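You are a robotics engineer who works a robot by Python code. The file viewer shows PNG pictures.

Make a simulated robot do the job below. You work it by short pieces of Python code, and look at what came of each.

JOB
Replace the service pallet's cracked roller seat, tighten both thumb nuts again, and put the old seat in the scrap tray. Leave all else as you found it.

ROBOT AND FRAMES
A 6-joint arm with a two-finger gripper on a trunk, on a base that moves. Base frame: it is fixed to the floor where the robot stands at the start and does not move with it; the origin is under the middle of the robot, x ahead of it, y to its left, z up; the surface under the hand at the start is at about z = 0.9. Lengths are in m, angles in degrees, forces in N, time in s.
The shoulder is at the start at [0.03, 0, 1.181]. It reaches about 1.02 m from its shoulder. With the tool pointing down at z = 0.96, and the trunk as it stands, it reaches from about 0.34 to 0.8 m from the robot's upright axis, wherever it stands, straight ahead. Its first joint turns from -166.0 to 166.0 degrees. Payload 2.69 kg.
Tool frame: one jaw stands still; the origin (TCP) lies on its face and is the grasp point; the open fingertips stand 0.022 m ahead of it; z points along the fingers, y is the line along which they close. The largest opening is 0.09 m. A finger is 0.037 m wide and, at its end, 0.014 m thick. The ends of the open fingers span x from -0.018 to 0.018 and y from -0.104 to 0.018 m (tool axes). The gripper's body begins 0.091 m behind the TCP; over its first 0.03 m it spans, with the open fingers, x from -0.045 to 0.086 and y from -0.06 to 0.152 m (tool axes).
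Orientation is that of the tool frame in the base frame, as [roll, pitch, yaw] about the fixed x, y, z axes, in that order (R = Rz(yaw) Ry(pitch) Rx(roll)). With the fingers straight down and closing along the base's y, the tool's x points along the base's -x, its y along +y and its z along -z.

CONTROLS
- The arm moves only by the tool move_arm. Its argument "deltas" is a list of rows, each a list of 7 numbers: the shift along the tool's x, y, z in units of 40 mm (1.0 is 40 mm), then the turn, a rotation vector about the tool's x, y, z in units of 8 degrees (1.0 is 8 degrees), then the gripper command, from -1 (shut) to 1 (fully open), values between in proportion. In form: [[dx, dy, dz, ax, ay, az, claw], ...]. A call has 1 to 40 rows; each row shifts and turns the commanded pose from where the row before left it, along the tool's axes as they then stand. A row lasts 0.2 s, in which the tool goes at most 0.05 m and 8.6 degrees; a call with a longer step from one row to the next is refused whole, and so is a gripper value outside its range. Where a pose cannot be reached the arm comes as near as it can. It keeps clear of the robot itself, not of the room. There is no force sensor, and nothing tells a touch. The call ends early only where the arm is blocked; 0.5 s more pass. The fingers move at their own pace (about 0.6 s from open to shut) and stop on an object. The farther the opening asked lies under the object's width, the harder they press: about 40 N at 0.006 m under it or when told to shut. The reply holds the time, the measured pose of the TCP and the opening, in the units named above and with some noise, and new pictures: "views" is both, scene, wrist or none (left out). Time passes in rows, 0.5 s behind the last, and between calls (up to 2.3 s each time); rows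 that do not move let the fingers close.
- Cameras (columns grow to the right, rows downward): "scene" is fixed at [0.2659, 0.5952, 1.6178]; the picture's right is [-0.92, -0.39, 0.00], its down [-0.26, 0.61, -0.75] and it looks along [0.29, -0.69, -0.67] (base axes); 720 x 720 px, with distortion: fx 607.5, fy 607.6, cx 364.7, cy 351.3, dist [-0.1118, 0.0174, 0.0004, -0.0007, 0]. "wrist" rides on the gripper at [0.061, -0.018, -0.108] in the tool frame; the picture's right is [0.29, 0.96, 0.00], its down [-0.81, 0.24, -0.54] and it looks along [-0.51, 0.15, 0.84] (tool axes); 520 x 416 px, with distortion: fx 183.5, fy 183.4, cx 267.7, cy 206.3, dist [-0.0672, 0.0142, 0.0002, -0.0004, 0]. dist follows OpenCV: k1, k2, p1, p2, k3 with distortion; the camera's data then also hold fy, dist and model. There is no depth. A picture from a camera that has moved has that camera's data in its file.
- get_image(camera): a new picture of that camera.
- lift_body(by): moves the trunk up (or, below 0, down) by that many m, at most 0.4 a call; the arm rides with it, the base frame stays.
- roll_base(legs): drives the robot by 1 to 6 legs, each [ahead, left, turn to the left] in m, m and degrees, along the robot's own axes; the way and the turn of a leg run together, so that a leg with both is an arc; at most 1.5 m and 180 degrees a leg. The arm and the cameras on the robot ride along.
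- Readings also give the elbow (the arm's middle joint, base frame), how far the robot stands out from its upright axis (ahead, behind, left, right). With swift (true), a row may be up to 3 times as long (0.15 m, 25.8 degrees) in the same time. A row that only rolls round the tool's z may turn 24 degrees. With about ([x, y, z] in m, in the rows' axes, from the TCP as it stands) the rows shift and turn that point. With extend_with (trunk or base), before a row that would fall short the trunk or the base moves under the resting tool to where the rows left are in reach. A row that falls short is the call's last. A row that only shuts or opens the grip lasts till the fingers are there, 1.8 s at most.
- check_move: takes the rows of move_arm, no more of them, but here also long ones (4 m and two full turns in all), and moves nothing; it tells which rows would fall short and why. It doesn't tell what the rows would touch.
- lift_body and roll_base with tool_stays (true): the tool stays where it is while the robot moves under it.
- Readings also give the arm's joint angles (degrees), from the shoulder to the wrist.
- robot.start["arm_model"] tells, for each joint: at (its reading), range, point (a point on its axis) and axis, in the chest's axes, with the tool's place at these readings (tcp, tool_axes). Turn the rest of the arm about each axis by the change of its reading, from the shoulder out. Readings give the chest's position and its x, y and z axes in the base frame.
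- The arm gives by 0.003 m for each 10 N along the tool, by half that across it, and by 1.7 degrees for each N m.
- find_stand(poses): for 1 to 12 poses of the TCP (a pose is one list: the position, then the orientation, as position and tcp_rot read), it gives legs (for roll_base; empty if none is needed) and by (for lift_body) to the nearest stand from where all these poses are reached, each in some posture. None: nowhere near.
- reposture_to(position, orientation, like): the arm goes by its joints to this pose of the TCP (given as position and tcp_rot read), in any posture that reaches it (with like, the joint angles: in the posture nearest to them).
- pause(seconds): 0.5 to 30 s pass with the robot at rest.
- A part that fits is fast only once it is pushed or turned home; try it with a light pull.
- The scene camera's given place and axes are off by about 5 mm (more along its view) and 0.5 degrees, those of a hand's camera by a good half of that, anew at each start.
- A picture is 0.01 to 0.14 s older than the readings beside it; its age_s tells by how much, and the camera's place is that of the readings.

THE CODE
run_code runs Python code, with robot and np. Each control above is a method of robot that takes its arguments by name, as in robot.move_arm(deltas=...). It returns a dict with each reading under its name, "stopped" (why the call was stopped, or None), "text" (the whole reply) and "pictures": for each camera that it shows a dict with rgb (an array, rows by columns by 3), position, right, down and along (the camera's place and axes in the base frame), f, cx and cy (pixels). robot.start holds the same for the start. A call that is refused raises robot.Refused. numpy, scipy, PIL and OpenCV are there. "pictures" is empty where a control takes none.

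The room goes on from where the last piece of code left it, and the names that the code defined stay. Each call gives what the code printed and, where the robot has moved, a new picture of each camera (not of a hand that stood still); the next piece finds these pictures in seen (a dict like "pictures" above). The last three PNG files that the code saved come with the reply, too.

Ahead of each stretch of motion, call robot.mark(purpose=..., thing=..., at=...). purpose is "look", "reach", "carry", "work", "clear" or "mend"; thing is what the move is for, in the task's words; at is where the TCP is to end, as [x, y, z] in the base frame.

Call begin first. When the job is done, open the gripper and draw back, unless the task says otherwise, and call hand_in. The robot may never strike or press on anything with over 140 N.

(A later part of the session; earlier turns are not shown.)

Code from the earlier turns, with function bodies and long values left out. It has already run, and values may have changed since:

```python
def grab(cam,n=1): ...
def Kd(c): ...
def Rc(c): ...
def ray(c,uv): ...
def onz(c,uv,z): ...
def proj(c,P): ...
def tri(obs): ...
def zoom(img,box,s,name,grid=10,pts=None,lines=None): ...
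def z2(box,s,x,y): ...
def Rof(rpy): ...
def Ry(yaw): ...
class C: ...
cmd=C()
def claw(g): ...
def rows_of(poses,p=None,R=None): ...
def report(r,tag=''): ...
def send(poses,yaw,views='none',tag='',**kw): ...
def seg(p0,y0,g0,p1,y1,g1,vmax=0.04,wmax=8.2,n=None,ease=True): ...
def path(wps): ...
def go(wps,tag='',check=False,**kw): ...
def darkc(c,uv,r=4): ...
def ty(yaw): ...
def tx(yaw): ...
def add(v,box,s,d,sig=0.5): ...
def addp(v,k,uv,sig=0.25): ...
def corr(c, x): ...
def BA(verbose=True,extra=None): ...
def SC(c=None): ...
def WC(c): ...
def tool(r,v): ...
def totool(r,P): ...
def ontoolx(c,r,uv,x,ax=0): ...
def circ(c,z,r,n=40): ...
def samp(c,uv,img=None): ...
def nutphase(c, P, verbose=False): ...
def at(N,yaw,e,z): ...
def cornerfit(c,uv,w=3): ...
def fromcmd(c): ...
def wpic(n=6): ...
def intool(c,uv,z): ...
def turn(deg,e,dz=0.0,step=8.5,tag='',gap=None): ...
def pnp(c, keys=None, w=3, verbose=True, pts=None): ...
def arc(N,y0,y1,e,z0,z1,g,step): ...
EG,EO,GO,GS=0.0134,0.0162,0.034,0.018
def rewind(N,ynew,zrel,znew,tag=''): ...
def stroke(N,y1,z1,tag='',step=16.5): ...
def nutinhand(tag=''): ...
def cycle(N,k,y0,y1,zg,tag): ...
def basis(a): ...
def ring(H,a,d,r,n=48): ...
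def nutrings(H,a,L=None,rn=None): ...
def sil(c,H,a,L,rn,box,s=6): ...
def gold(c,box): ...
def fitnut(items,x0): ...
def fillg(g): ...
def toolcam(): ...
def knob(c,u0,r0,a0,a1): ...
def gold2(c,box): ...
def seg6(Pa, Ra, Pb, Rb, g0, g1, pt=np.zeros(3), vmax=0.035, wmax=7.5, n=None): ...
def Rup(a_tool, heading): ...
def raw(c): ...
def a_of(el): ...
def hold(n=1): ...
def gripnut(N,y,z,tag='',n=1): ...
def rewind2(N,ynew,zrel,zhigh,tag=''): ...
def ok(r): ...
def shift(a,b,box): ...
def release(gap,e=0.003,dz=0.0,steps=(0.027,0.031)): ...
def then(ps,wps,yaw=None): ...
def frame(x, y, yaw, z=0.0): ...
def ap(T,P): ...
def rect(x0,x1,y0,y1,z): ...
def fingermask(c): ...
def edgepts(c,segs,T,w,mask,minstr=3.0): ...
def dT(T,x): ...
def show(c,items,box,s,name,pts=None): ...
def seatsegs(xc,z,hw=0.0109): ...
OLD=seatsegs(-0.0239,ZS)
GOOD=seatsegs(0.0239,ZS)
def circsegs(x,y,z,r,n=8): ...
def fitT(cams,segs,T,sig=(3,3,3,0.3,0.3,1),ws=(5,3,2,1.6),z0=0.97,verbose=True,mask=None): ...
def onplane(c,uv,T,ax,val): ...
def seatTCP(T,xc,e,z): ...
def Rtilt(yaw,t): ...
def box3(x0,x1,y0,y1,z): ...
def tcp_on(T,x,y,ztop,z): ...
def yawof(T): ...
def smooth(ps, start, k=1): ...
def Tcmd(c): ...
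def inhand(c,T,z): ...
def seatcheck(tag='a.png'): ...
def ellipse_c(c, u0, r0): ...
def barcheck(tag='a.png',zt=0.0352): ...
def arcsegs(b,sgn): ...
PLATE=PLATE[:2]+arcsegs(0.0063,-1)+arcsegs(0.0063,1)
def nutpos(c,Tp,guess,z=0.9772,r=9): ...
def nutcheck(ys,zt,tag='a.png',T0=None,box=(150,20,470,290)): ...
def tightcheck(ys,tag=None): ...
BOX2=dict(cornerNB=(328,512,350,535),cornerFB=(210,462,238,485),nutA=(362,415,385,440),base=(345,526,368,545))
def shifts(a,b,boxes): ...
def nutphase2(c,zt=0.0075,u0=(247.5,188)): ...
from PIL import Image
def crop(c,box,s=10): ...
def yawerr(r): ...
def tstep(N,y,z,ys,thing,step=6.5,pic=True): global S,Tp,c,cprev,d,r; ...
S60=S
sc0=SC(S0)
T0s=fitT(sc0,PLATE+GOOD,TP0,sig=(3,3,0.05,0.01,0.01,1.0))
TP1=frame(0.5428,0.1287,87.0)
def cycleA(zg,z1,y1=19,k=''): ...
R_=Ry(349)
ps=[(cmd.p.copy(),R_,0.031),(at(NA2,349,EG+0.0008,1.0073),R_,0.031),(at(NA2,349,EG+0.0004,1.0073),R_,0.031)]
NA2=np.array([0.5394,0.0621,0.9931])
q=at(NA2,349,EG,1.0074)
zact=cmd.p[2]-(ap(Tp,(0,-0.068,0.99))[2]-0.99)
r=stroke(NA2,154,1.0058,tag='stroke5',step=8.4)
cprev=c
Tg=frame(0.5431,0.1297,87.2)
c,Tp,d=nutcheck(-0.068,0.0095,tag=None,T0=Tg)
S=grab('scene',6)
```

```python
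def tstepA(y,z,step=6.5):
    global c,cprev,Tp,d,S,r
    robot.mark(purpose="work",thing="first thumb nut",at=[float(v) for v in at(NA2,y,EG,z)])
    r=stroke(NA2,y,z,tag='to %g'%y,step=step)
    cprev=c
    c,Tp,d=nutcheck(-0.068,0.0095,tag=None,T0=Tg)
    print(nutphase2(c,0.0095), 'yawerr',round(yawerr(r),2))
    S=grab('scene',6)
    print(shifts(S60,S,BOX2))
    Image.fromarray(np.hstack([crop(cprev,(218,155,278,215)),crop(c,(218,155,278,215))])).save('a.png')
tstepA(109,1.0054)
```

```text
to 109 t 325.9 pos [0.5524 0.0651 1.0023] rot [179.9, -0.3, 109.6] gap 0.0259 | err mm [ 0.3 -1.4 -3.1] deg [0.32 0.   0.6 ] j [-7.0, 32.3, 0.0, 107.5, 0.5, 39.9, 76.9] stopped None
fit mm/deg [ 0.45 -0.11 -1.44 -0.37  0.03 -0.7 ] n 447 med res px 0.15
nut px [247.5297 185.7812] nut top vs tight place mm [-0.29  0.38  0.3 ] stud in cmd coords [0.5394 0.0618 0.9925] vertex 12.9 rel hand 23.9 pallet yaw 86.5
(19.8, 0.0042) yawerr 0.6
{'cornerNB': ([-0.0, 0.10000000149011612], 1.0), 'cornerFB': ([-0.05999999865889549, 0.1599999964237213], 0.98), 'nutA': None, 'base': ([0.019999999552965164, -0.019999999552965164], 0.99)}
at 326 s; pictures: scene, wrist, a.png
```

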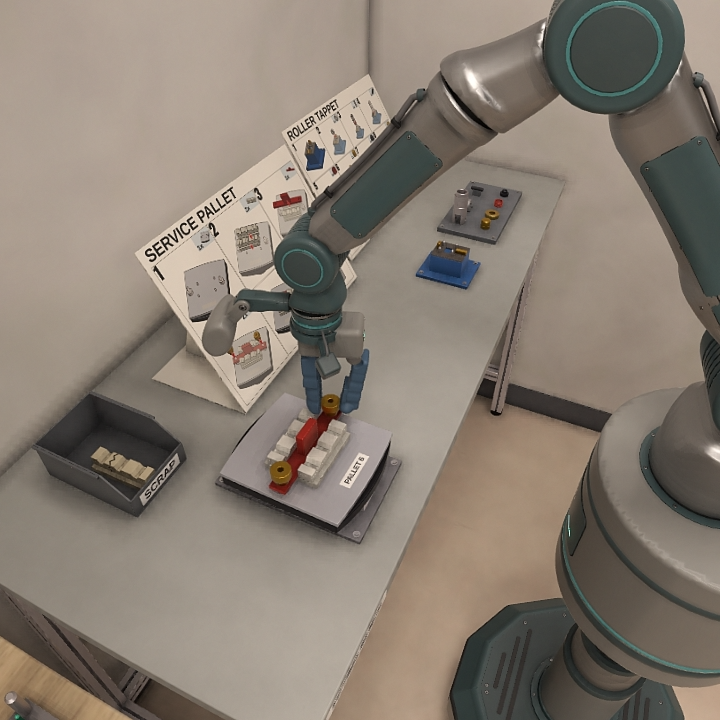

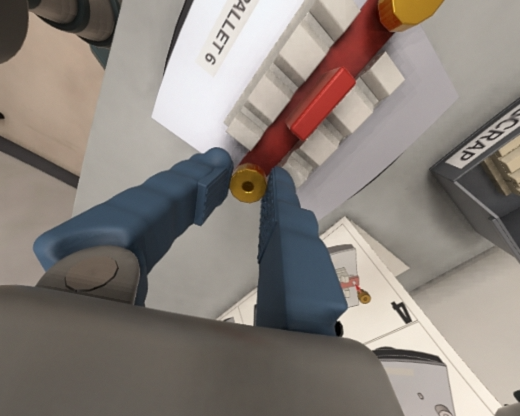

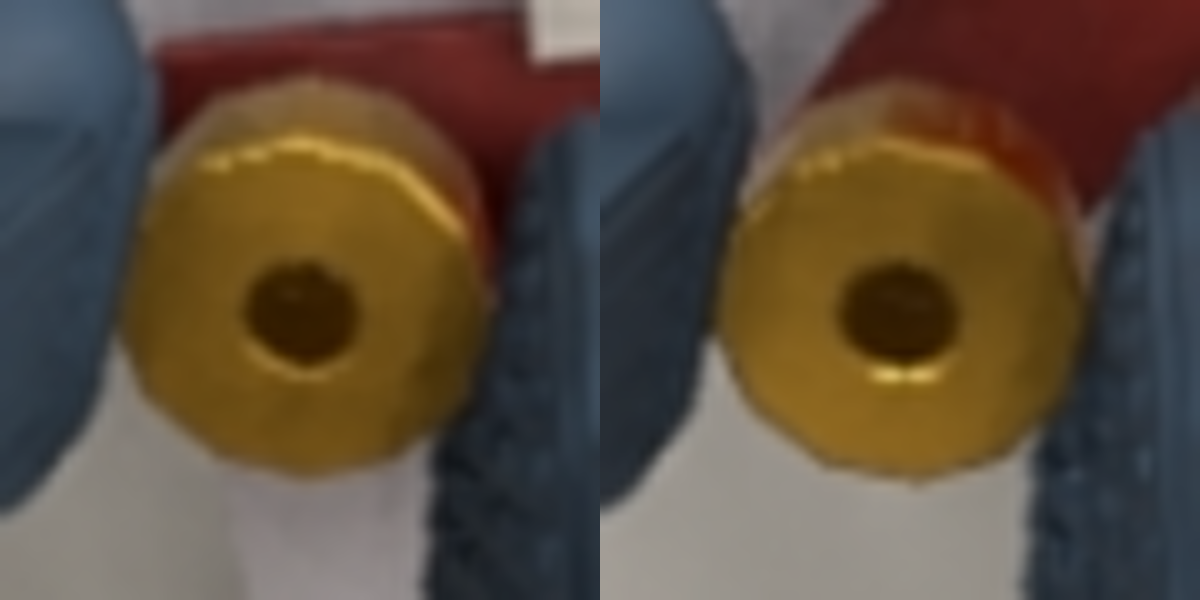

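```python
tstepA(69,1.0054)
```

```text
to 69 t 327.8 pos [0.553  0.0552 1.0009] rot [179.8, 0.1, 69.8] gap 0.0262 | err mm [ 1.1 -2.1 -4.5] deg [-0.16 -0.15  0.8 ] j [-6.2, 32.3, 0.0, 107.7, -0.3, 39.7, 116.6] stopped None
fit mm/deg [ 0.33  0.21  0.75  0.2  -0.02 -0.97] n 330 med res px 0.16
nut px [247.2409 186.3209] nut top vs tight place mm [ 0.08 -0.   -1.22] stud in cmd coords [0.539 0.062 0.994] vertex 2.6 rel hand 23.6 pallet yaw 86.23
(20.9, 0.0089) yawerr 0.8
{'cornerNB': ([-0.029999999329447746, 0.11999999731779099], 1.0), 'cornerFB': ([-0.03999999910593033, 0.14000000059604645], 0.99), 'nutA': None, 'base': ([0.009999999776482582, -0.019999999552965164], 0.99)}
at 328 s; pictures: scene, wrist, a.png
```

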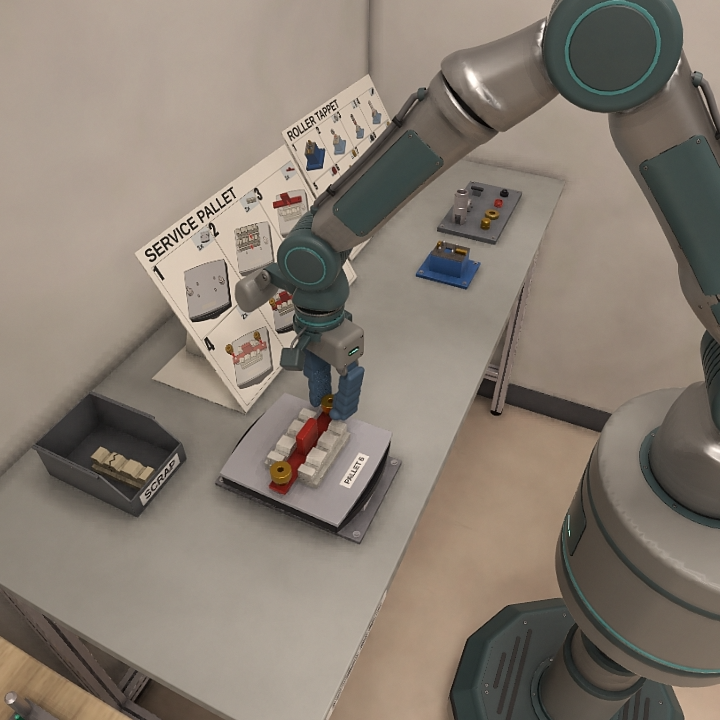

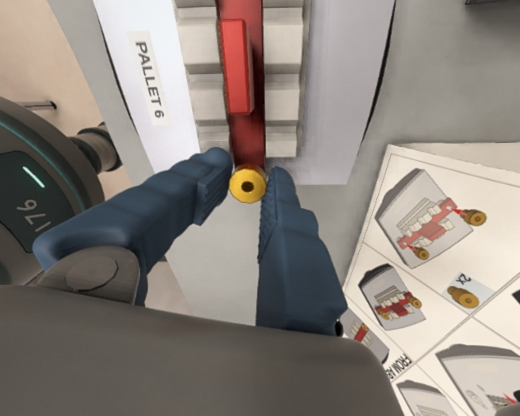

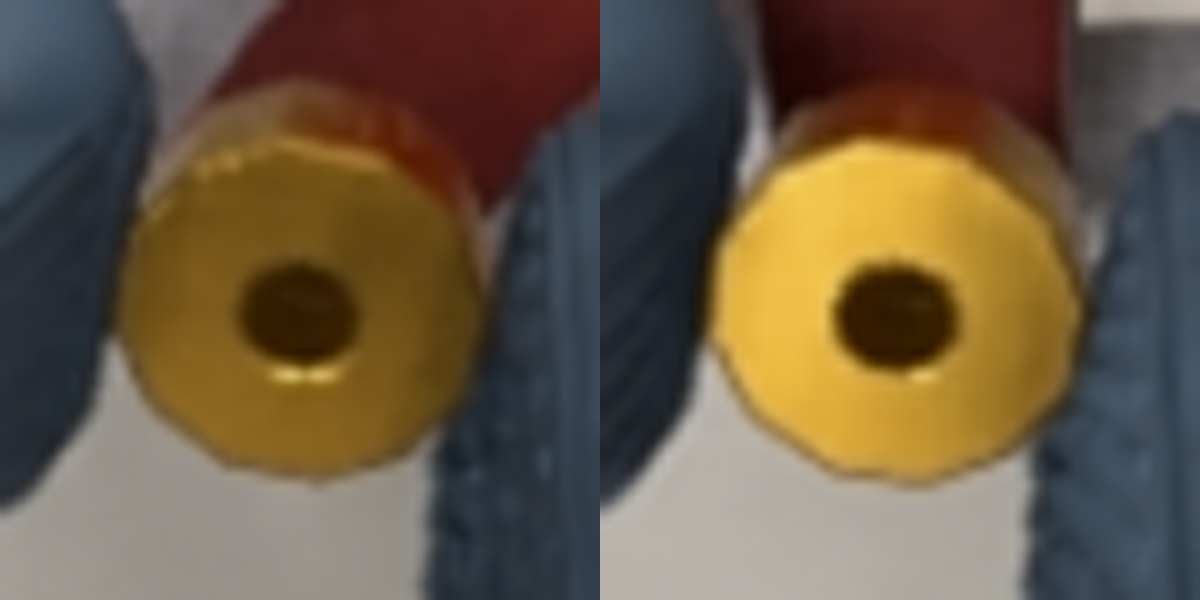

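```python
tstepA(49,1.0054,step=5)
```

```text
to 49 t 329.3 pos [0.5494 0.0516 1.0003] rot [180.0, 0.0, 49.1] gap 0.0262 | err mm [-0.1 -1.7 -5.1] deg [ 0.  -0.   0.1] j [-5.7, 32.0, 0.0, 108.4, -0.1, 39.3, 136.6] stopped None
fit mm/deg [ 0.28  0.99  1.38  0.34 -0.15 -0.45] n 370 med res px 0.1
nut px [247.8125 185.8399] nut top vs tight place mm [ 0.09 -0.4  -1.67] stud in cmd coords [0.5395 0.0627 0.9945] vertex 2.0 rel hand 13.0 pallet yaw 86.75
(12.2, 0.0068) yawerr 0.1
{'cornerNB': ([-0.029999999329447746, 0.10999999940395355], 1.0), 'cornerFB': ([-0.03999999910593033, 0.14000000059604645], 0.98), 'nutA': None, 'base': ([0.029999999329447746, -0.019999999552965164], 0.99)}
at 329 s; pictures: scene, wrist, a.png
```

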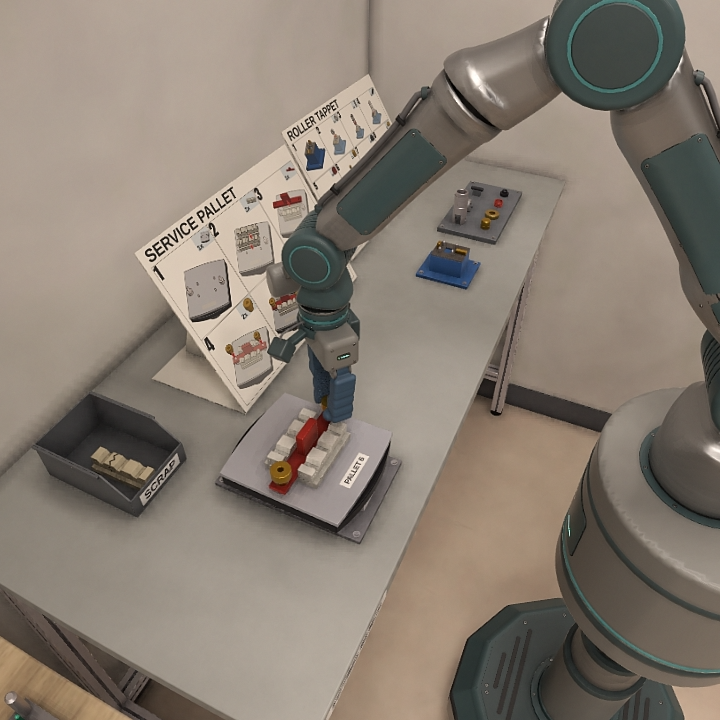

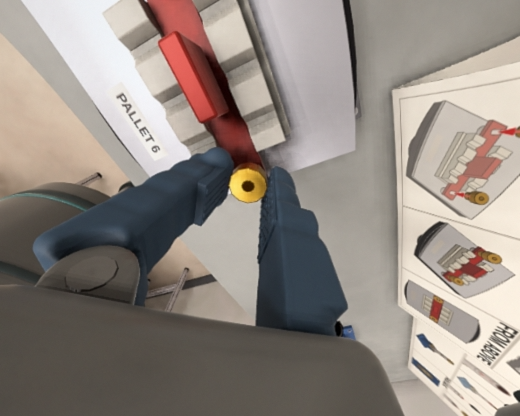

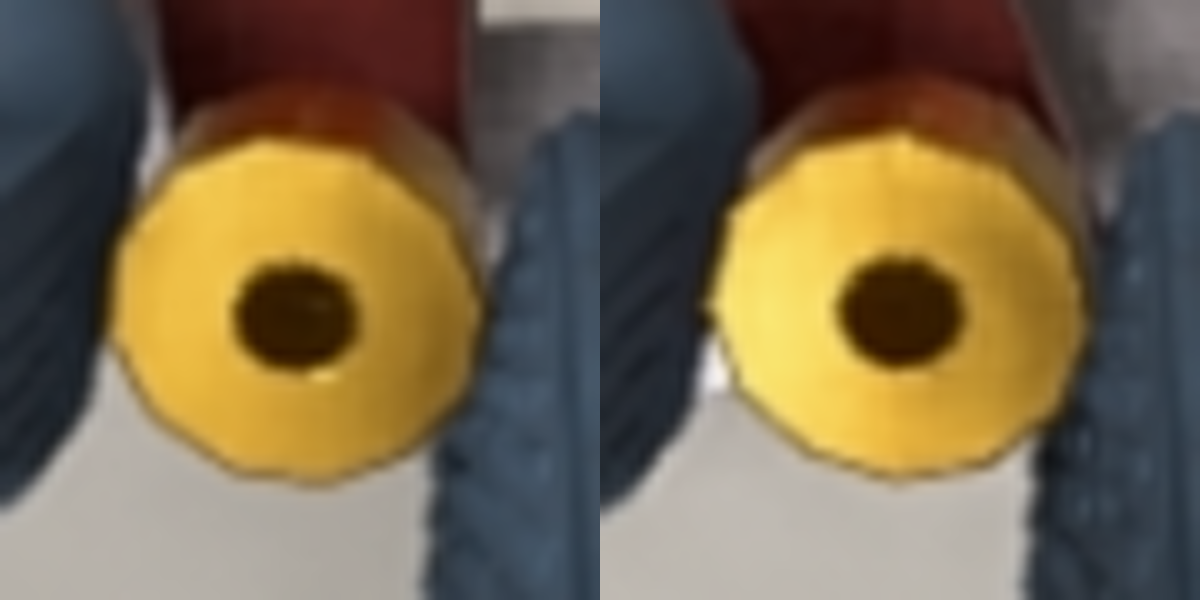

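```python
y0=cmd.yaw; z0=cmd.p[2]; R_=Ry(y0)
end=np.array([0.50,0.02,1.12])
robot.mark(purpose="clear",thing="first thumb nut",at=[float(v) for v in end])
q=at(NA2,y0,EO,z0)
ps=[(cmd.p.copy(),R_,GO),(q,R_,GO),(q+[0,0,0.01],R_,GO),(q+[0,0,0.034],R_,GO),(q+[-0.008,-0.005,0.062],R_,0.045),(q+[-0.025,-0.016,0.09],R_,0.065),(end+[0.007,0.004,-0.007],R_,0.09),(end,R_,0.09)]
r=send(ps,y0,tag='clear')
S=grab('scene',10); SF=S; sc=SC(S)
T1s=fitT(sc,PLATE+OLD+GOOD,frame(0.5430,0.1319,86.9),sig=(3,3,0.05,0.01,0.01,1.0))
for ys in (0.068,-0.068):
  for nm,cc,T in (('start',sc0,T0s),('now',sc,T1s)):
    p=proj(cc,ap(T,[(0,ys,0.9931)]))[0]; u=darkc(cc,p+[1.4,-1.8],4)
    print(ys,nm,round(yawof(T),2),T[:2,3],'hole',u,'diff',u-p)
Image.fromarray(np.hstack([crop(sc0,(205,380,415,555),3),crop(sc,(205,380,415,555),3)])).save('a.png')
Image.fromarray(np.hstack([crop(sc0,(20,380,200,530),3),crop(sc,(20,380,200,530),3)])).save('b.png')
c=wpic(8); Image.fromarray(crop(c,(60,0,400,260),3)).save('c.png')
```

```text
clear t 331.6 pos [0.5009 0.0175 1.1159] rot [180.0, 0.0, 49.1] gap 0.0898 | err mm [ 0.9 -2.5 -4.1] deg [ 0.  -0.   0.1] j [-2.1, 16.2, 0.0, 112.7, 0.0, 50.8, 133.0] stopped None
fit mm/deg [ 0.18 -3.03  0.02 -0.   -0.    0.07] n 337 med res px 0.26
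0.068 start 88.4 [0.5444 0.1317] hole [280.4879 469.2977] diff [ 1.4506 -1.8476]
0.068 now 86.97 [0.5431 0.1288] hole [280.0529 469.2132] diff [ 0.1566 -0.1628]
-0.068 start 88.4 [0.5444 0.1317] hole [328.2567 399.7912] diff [ 0.8799 -1.4001]
-0.068 now 86.97 [0.5431 0.1288] hole [330.1141 400.4682] diff [-0.0275 -0.0291]
at 332 s; pictures: scene, wrist, a.png, b.png, c.png
```

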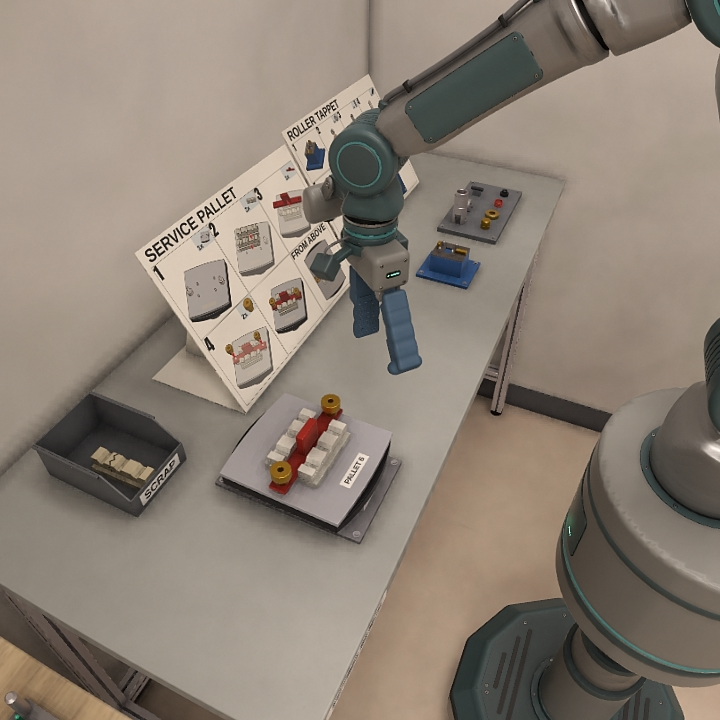

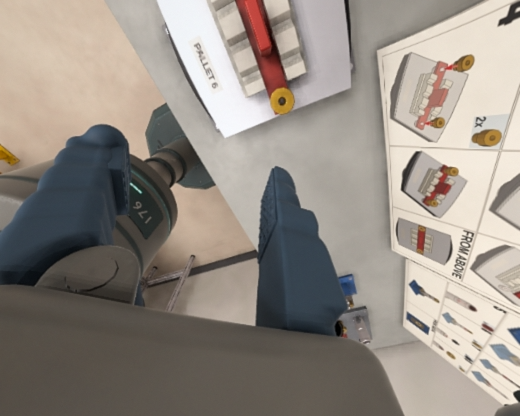

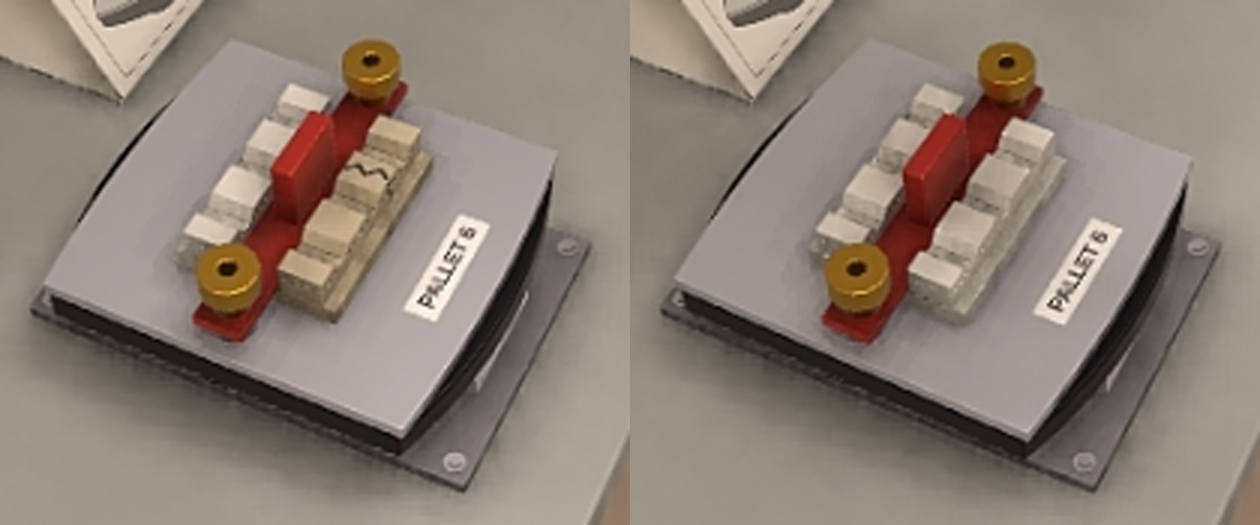

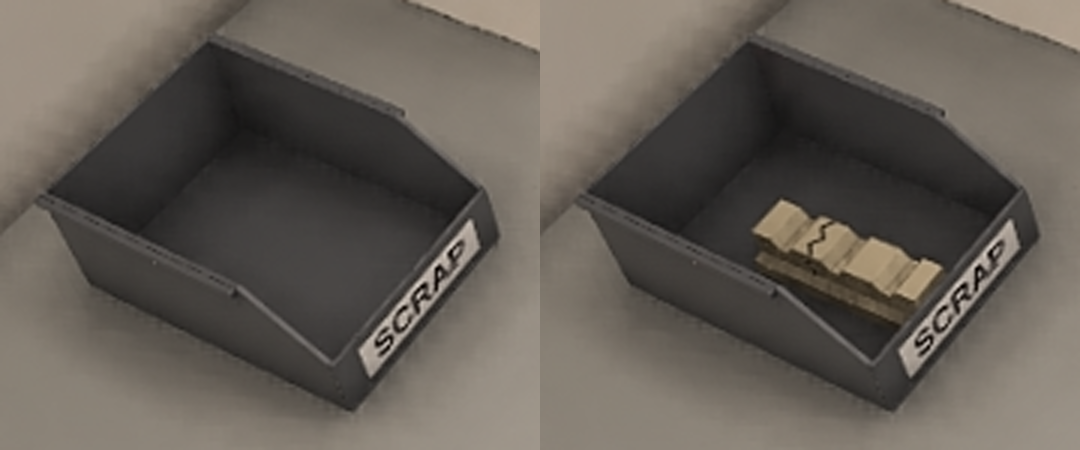

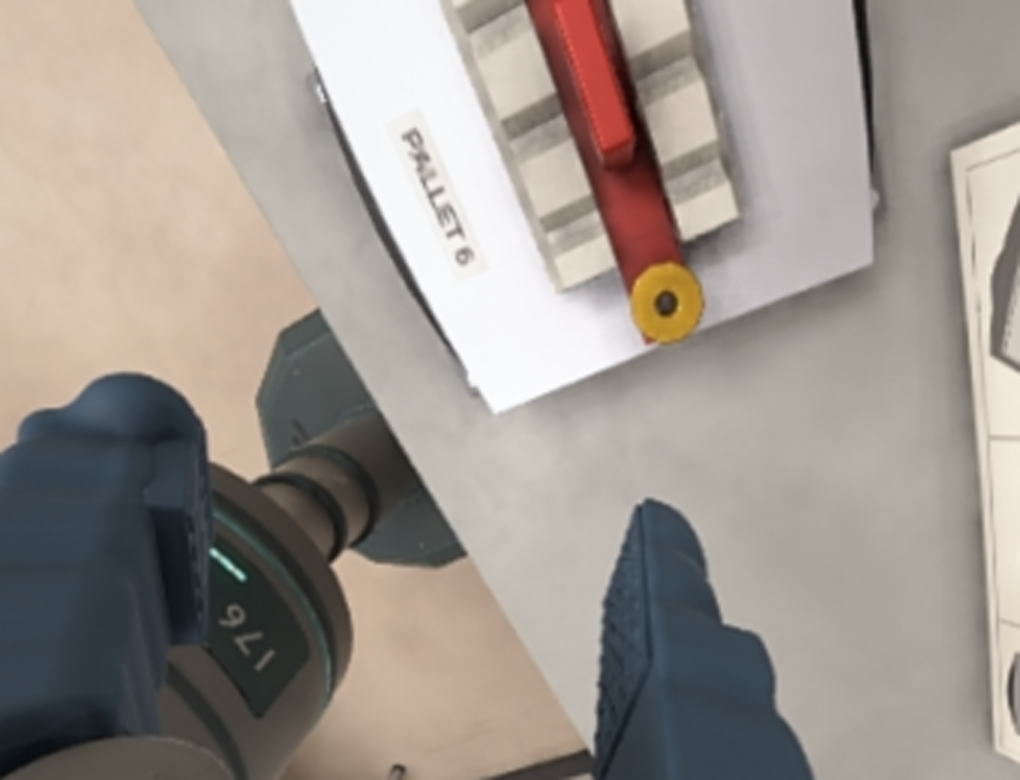

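```python
T0b=fitT(sc0,PLATE+OLD+GOOD,frame(0.5443,0.1286,88.45),sig=(3,3,0.05,0.01,0.01,1.0),ws=(2,1.6))
for ys in (0.068,-0.068):
  for nm,cc,T in (('start',sc0,T0b),('now',sc,T1s)):
    p=proj(cc,ap(T,[(0,ys,0.9931)]))[0]; u=darkc(cc,p,4)
    print(ys,nm,round(yawof(T),2),T[:2,3],'diff px',u-p)
a=np.clip(sc0['f32'],0,255).astype(np.uint8); b=np.clip(sc['f32'],0,255).astype(np.uint8)
Image.fromarray(np.hstack([a,b])).save('a.png')
g=(sc0['f32'].mean()/sc['f32'].mean())
Image.fromarray(np.clip(np.abs(sc0['f32']-sc['f32']*g).mean(2)*5,0,255).astype(np.uint8)).save('b.png')
```

```text
fit mm/deg [ 0.04  0.05  0.02 -0.   -0.   -0.06] n 339 med res px 0.2
0.068 start 88.39 [0.5444 0.1286] diff px [ 0.2898 -0.0799]
0.068 now 86.97 [0.5431 0.1288] diff px [ 0.1566 -0.1628]
-0.068 start 88.39 [0.5444 0.1286] diff px [-0.0603  0.0271]
-0.068 now 86.97 [0.5431 0.1288] diff px [-0.0275 -0.0291]
at 332 s; pictures: a.png, b.png
```

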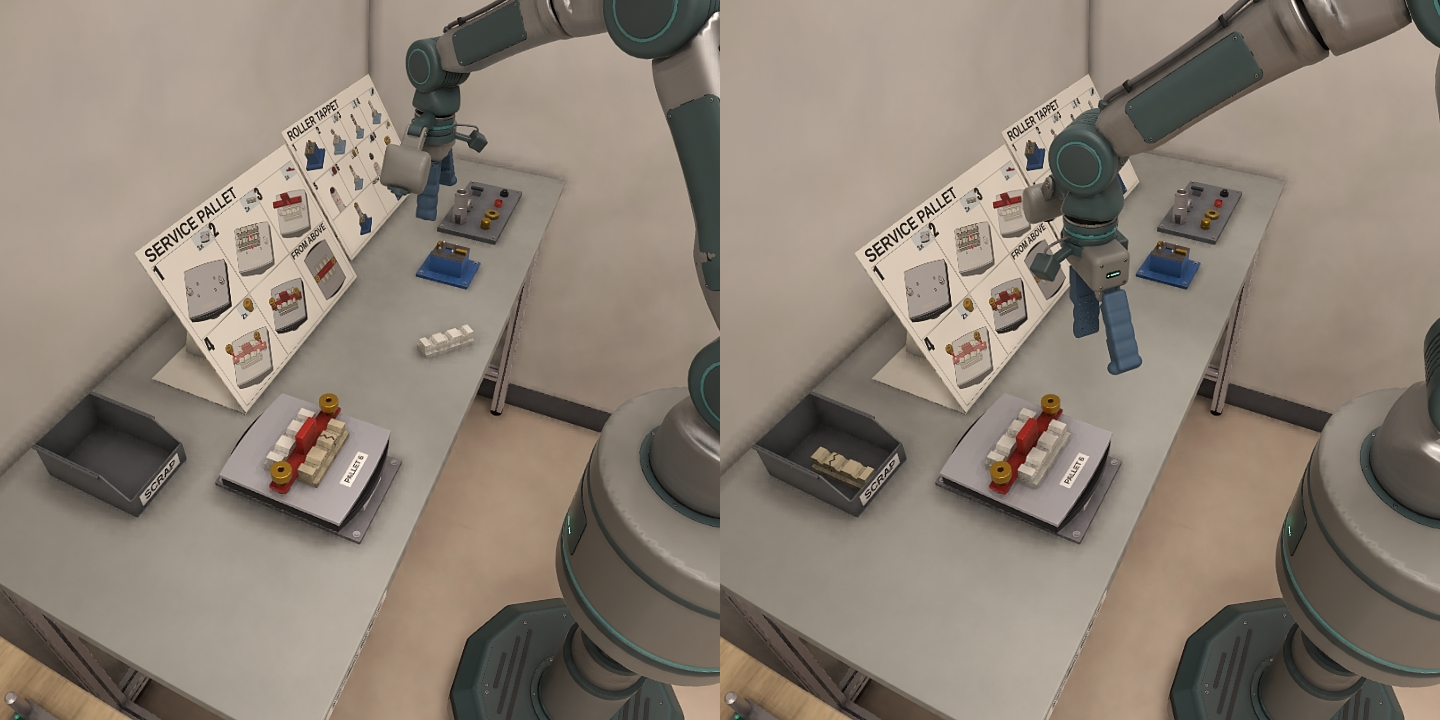

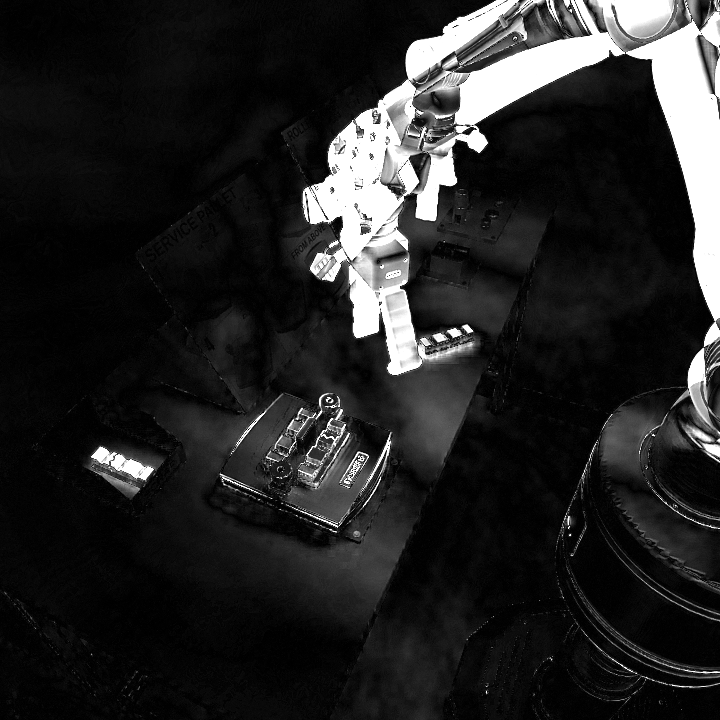

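Request:
hand_in()

```text
Handed in.
```

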